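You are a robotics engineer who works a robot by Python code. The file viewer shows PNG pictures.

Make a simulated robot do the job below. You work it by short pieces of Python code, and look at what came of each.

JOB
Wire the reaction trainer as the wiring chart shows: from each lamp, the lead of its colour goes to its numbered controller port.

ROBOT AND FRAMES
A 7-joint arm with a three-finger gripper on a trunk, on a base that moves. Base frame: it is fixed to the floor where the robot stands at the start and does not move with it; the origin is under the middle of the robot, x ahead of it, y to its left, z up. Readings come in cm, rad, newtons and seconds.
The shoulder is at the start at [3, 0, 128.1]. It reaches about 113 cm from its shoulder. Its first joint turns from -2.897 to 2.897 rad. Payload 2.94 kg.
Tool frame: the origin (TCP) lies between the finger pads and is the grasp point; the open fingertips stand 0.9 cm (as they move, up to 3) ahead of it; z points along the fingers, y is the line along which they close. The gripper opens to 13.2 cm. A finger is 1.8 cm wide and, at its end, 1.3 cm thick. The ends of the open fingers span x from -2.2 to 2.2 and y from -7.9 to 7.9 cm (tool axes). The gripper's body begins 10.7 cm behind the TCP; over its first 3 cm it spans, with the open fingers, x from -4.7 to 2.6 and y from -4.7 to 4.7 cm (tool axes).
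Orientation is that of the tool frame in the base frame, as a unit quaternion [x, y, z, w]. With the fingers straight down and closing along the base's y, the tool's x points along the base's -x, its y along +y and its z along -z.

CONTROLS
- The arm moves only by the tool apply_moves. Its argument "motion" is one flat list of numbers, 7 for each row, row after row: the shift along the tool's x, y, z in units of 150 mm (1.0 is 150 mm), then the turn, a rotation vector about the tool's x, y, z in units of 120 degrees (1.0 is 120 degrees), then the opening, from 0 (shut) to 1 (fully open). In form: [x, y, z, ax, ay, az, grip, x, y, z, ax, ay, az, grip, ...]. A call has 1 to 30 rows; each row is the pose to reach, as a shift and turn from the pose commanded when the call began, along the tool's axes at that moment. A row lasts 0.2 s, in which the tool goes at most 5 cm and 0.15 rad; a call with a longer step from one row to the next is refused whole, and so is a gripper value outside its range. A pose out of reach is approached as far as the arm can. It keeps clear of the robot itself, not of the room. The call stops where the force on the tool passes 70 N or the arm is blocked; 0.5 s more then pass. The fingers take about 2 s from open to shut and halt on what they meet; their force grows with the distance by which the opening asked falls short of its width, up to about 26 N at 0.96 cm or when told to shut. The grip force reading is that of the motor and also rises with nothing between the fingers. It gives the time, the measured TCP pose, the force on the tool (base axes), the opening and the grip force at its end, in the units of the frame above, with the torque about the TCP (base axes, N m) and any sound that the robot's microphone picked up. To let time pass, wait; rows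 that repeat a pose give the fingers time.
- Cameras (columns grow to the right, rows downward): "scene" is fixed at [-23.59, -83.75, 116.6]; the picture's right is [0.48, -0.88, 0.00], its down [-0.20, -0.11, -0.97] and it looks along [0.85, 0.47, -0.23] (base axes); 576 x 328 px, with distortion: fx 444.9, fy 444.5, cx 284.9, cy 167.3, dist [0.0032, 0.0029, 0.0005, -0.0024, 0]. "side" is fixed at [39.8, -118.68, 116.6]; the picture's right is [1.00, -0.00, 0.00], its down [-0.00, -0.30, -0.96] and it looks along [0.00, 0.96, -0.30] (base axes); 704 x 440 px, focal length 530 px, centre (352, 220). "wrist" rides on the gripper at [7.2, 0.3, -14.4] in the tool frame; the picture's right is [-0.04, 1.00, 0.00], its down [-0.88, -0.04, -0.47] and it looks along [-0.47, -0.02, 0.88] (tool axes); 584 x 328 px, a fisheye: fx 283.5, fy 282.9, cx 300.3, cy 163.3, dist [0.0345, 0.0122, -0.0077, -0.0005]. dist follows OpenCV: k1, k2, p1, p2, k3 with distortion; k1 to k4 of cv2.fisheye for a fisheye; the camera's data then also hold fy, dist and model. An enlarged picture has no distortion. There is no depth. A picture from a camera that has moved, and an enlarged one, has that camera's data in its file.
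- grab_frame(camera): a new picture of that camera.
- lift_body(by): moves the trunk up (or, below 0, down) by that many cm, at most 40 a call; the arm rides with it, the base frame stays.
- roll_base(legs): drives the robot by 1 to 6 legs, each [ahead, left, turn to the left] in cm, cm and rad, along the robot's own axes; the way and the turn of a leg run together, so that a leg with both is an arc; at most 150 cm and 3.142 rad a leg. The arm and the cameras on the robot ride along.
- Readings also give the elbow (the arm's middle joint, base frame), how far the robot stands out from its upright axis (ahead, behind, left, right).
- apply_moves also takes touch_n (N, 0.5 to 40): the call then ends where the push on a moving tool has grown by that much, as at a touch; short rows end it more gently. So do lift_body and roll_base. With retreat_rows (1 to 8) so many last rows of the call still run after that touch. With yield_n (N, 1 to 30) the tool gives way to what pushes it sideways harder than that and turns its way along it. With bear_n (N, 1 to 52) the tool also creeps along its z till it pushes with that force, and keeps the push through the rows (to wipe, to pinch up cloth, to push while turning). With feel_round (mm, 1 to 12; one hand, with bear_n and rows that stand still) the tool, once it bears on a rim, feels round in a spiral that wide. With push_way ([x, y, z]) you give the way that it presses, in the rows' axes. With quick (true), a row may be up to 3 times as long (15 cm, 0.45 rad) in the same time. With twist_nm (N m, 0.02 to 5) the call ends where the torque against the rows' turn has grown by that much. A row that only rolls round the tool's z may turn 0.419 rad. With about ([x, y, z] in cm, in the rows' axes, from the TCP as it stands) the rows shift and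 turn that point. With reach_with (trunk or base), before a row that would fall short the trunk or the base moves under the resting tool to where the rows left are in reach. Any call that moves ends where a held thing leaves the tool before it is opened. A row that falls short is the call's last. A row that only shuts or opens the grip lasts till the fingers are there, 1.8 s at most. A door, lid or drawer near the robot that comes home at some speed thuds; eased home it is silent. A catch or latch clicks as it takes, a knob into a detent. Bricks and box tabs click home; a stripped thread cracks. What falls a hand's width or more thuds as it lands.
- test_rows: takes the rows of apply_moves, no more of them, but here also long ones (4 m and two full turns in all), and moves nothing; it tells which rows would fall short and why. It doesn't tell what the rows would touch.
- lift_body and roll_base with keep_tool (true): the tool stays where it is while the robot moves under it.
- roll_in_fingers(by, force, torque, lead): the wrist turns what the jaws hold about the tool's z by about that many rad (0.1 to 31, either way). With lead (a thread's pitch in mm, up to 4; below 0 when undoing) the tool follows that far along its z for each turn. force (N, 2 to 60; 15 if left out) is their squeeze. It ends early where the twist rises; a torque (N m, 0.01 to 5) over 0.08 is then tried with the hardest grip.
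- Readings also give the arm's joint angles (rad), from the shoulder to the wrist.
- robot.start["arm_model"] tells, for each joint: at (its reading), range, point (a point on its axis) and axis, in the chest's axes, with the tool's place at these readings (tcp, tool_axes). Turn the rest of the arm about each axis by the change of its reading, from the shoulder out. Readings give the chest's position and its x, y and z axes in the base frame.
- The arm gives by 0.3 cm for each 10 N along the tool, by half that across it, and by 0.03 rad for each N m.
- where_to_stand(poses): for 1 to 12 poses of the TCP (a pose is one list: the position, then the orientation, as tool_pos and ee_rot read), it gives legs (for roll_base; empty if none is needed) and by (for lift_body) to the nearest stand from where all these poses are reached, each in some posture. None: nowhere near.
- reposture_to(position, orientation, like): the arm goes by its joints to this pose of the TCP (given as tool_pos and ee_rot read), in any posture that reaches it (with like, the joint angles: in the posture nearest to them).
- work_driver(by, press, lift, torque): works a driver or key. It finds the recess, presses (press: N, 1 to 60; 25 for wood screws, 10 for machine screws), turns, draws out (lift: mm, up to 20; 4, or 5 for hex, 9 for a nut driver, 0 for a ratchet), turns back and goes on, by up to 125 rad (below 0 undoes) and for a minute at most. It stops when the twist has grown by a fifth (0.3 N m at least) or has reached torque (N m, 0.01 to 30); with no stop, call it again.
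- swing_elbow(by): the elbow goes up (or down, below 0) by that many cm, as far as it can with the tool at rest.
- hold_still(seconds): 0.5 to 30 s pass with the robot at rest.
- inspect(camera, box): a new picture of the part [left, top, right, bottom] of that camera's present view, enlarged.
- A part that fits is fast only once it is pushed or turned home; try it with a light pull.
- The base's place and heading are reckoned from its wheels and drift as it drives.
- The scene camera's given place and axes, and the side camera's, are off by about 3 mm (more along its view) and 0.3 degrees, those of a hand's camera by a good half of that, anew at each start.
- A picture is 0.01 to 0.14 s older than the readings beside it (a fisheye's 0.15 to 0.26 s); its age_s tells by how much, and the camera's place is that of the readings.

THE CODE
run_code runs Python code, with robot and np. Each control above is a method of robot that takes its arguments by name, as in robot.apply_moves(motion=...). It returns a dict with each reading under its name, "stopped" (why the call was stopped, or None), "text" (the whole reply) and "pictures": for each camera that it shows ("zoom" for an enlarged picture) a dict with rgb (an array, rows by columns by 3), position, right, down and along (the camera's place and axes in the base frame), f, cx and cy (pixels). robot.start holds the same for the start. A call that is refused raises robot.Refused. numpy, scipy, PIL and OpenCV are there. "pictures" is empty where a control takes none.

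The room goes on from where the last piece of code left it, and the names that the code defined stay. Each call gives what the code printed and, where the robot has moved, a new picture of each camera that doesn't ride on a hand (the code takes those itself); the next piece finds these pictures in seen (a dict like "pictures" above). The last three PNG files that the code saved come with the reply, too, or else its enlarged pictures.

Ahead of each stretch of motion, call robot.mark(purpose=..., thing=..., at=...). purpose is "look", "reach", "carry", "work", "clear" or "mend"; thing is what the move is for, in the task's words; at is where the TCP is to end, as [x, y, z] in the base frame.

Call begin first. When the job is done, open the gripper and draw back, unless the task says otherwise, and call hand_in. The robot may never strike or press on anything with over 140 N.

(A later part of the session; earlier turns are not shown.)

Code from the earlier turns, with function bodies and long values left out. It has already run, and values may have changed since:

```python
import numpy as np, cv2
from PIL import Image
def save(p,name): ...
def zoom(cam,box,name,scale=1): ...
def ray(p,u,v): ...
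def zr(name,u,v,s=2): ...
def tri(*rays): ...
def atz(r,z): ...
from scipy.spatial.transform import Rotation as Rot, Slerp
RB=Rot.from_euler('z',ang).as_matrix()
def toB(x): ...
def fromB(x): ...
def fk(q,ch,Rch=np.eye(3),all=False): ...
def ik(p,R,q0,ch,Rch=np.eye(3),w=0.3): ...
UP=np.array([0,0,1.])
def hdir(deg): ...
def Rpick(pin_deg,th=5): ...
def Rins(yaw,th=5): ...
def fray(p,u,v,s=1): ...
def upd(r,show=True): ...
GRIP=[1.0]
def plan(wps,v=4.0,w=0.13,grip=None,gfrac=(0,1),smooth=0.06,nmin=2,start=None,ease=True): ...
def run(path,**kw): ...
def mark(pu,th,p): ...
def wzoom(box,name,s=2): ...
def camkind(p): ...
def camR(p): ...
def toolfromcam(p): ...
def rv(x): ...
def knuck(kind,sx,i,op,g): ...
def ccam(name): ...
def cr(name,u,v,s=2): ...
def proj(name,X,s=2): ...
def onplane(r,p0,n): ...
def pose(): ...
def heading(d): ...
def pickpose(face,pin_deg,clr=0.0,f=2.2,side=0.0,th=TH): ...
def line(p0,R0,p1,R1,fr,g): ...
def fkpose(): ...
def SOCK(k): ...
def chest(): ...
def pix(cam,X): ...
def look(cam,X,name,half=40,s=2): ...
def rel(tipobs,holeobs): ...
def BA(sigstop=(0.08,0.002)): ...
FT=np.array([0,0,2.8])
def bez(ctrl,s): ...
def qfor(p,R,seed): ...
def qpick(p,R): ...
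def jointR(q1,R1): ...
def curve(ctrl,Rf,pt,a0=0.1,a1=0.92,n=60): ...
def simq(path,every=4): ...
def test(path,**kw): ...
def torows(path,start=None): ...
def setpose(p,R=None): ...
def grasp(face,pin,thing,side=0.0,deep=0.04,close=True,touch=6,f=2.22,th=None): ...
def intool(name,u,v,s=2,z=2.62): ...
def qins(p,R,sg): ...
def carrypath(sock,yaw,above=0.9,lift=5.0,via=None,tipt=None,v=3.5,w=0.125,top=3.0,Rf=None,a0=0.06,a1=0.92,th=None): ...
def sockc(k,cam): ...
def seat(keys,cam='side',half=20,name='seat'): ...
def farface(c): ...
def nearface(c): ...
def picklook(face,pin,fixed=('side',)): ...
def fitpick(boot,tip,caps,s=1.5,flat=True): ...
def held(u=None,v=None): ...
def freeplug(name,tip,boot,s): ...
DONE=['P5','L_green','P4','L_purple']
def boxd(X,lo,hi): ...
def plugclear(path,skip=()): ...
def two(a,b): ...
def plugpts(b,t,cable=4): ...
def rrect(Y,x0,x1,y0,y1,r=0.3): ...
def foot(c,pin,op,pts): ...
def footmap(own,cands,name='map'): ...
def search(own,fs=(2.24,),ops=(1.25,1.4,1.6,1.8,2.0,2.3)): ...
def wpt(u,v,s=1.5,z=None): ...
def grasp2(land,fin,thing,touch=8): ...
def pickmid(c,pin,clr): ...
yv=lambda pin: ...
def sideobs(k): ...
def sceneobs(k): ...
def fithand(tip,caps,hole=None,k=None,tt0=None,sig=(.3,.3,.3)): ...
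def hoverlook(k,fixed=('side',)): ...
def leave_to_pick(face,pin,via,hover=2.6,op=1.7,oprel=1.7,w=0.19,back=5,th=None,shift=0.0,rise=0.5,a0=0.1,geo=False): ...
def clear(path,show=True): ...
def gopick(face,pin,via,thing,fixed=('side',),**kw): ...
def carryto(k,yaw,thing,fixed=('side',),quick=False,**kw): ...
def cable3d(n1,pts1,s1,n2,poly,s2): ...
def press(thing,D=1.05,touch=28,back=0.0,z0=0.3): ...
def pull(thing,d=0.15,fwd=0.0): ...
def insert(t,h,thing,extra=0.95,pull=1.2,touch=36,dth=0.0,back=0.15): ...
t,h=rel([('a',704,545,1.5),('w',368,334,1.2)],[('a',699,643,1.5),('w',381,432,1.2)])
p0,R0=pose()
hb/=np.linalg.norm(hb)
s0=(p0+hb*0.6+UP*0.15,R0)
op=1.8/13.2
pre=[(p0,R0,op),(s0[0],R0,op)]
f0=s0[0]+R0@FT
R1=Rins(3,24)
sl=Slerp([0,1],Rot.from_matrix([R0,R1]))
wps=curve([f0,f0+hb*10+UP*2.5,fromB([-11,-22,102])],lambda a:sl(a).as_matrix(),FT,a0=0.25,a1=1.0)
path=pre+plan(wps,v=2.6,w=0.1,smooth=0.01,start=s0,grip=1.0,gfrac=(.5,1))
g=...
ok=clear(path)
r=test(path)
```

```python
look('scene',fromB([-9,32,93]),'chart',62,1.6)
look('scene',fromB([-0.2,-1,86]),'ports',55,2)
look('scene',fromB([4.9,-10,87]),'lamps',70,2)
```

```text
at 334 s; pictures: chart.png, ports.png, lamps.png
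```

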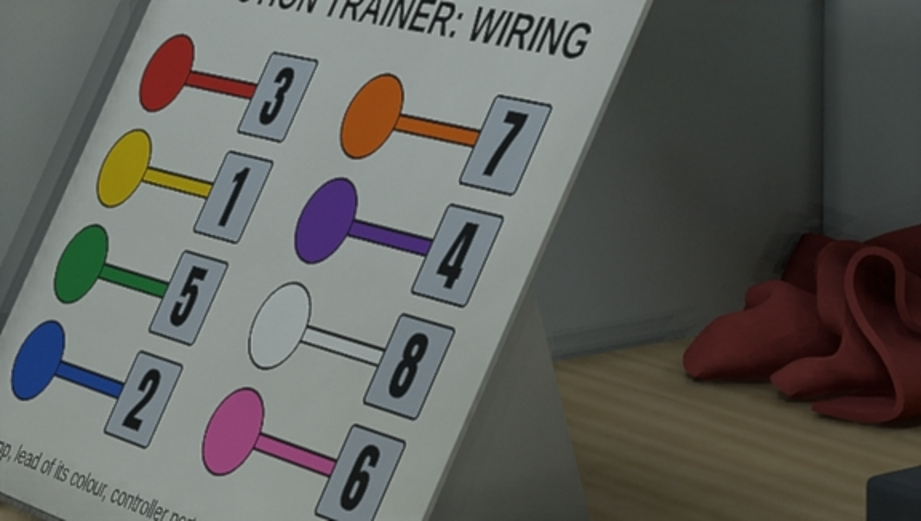

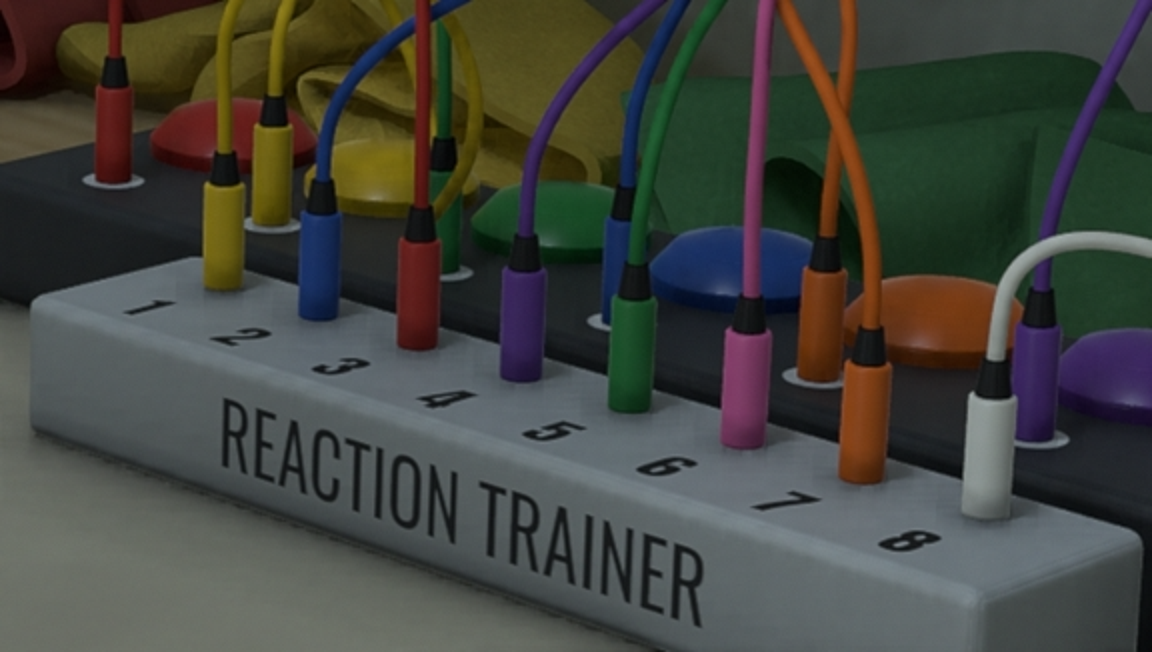

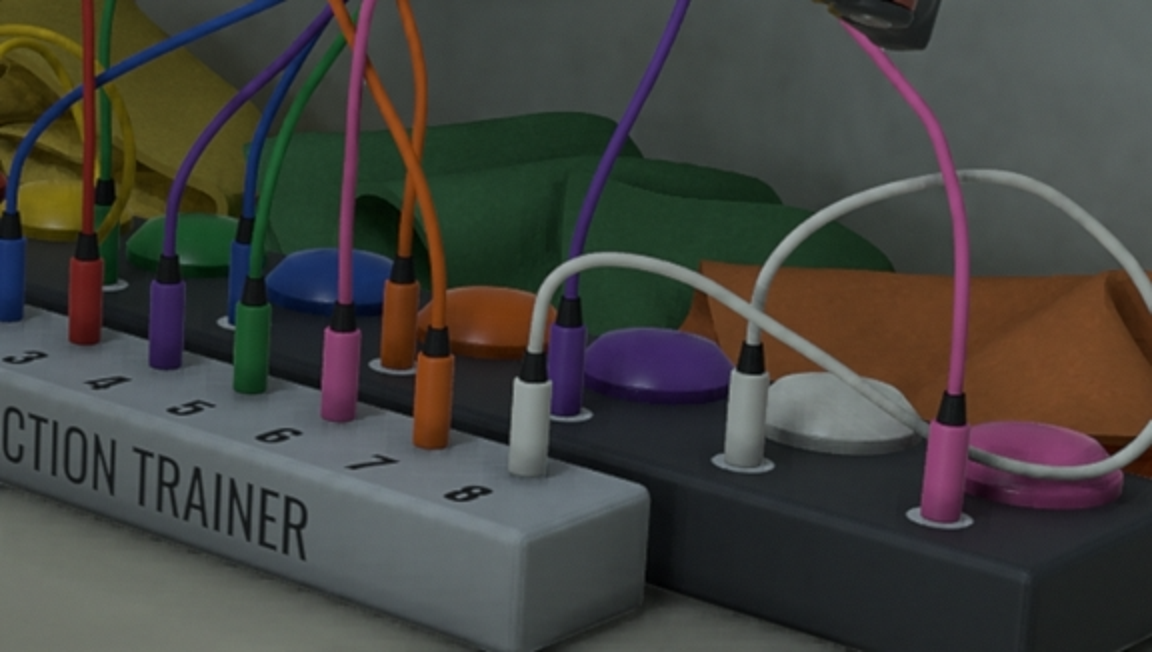

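```python
print(DONE)
seat(['P%d'%i for i in range(1,9)],'scene',half=14,name='s1')
seat([k for k in DONE if k.startswith('L_')],'side',half=20,name='s2')
r=robot.grab_frame(camera='wrist');im=Image.fromarray(r['pictures']['wrist']['rgb']);im.resize((im.width*2,im.height*2),Image.BICUBIC).save('wf.png')
```

```text
['P5', 'L_green', 'P4', 'L_purple', 'L_blue', 'P2', 'P3', 'L_red', 'L_white', 'P8', 'L_yellow', 'P1', 'L_orange', 'P7', 'P6', 'L_pink']
at 334 s; pictures: s1.png, s2.png, wf.png
```

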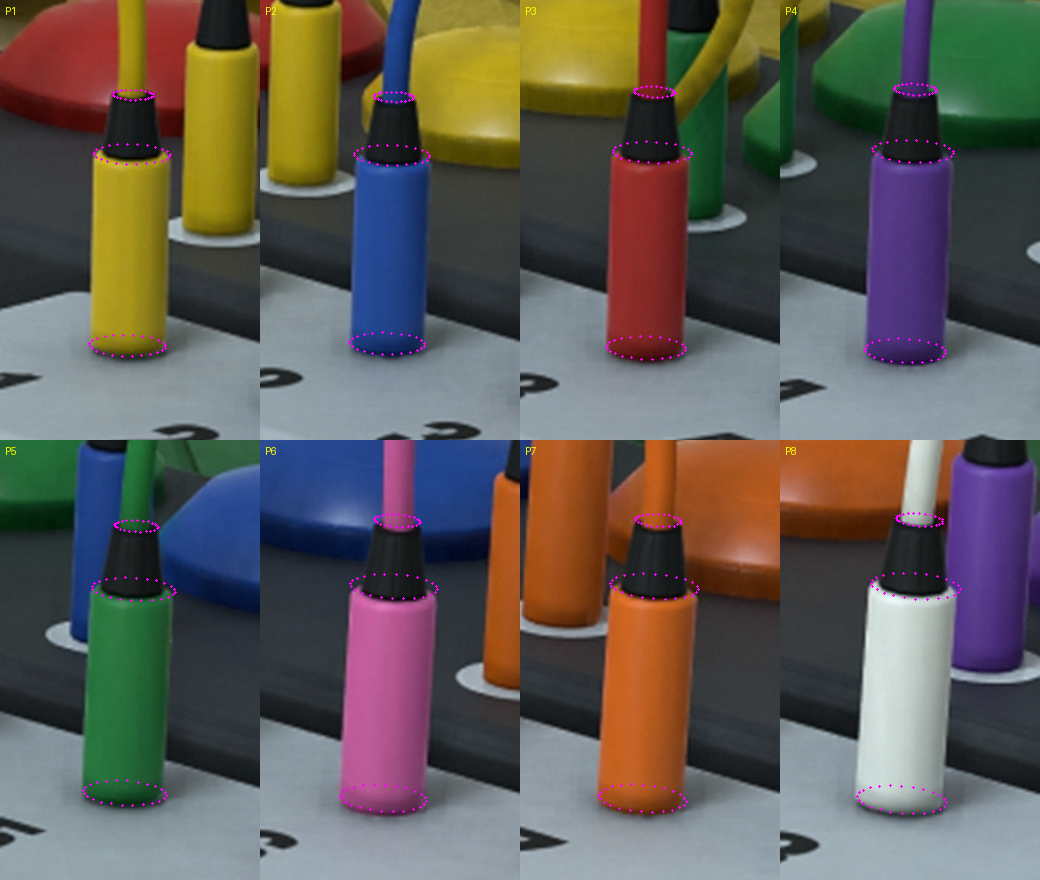

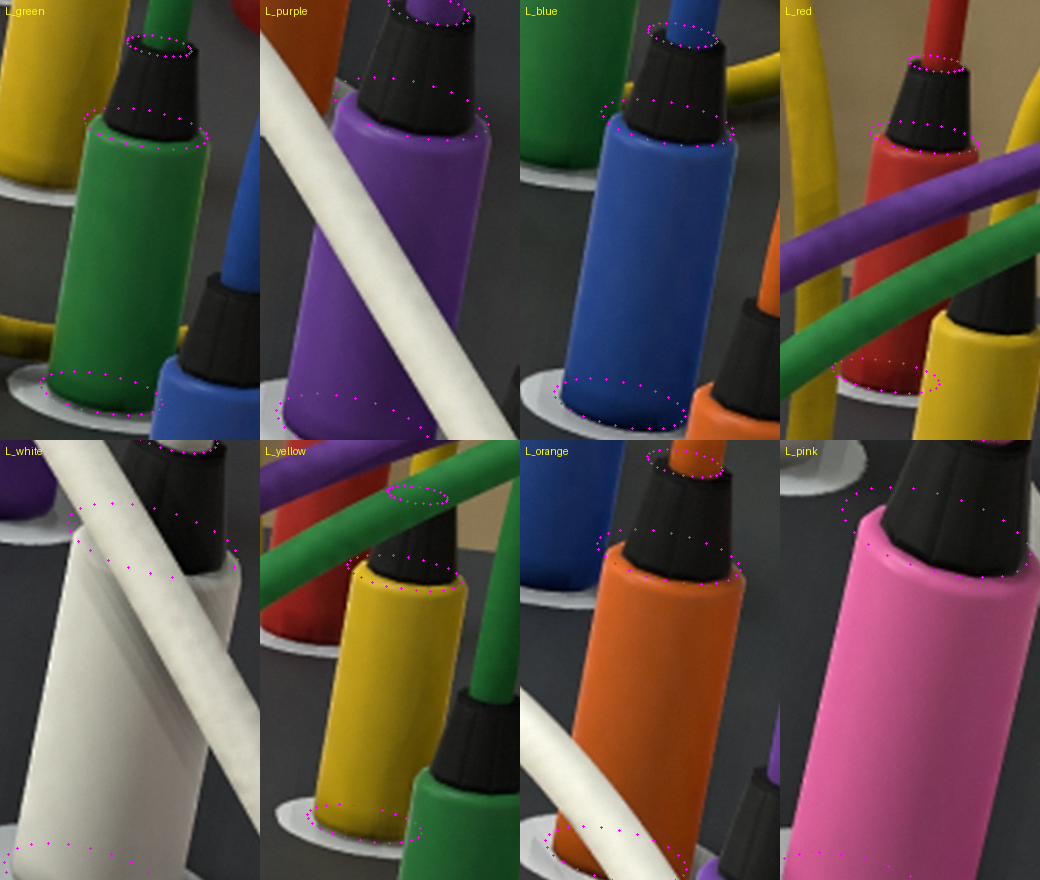

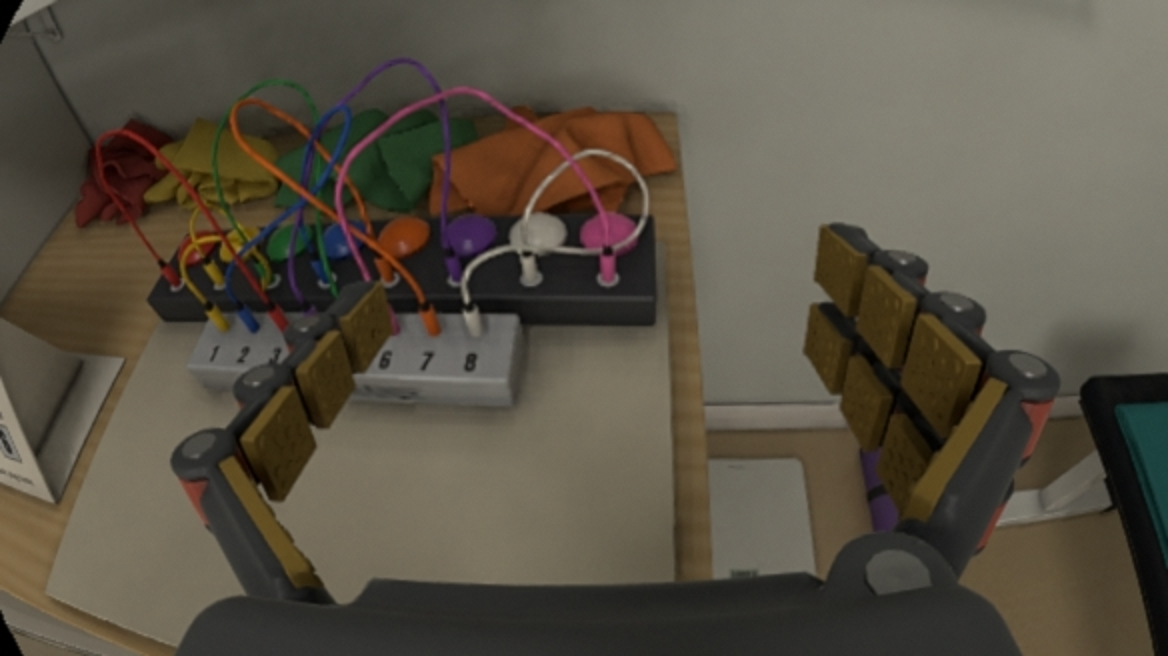

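Request:
hand_in()

```text
Handed in.
```

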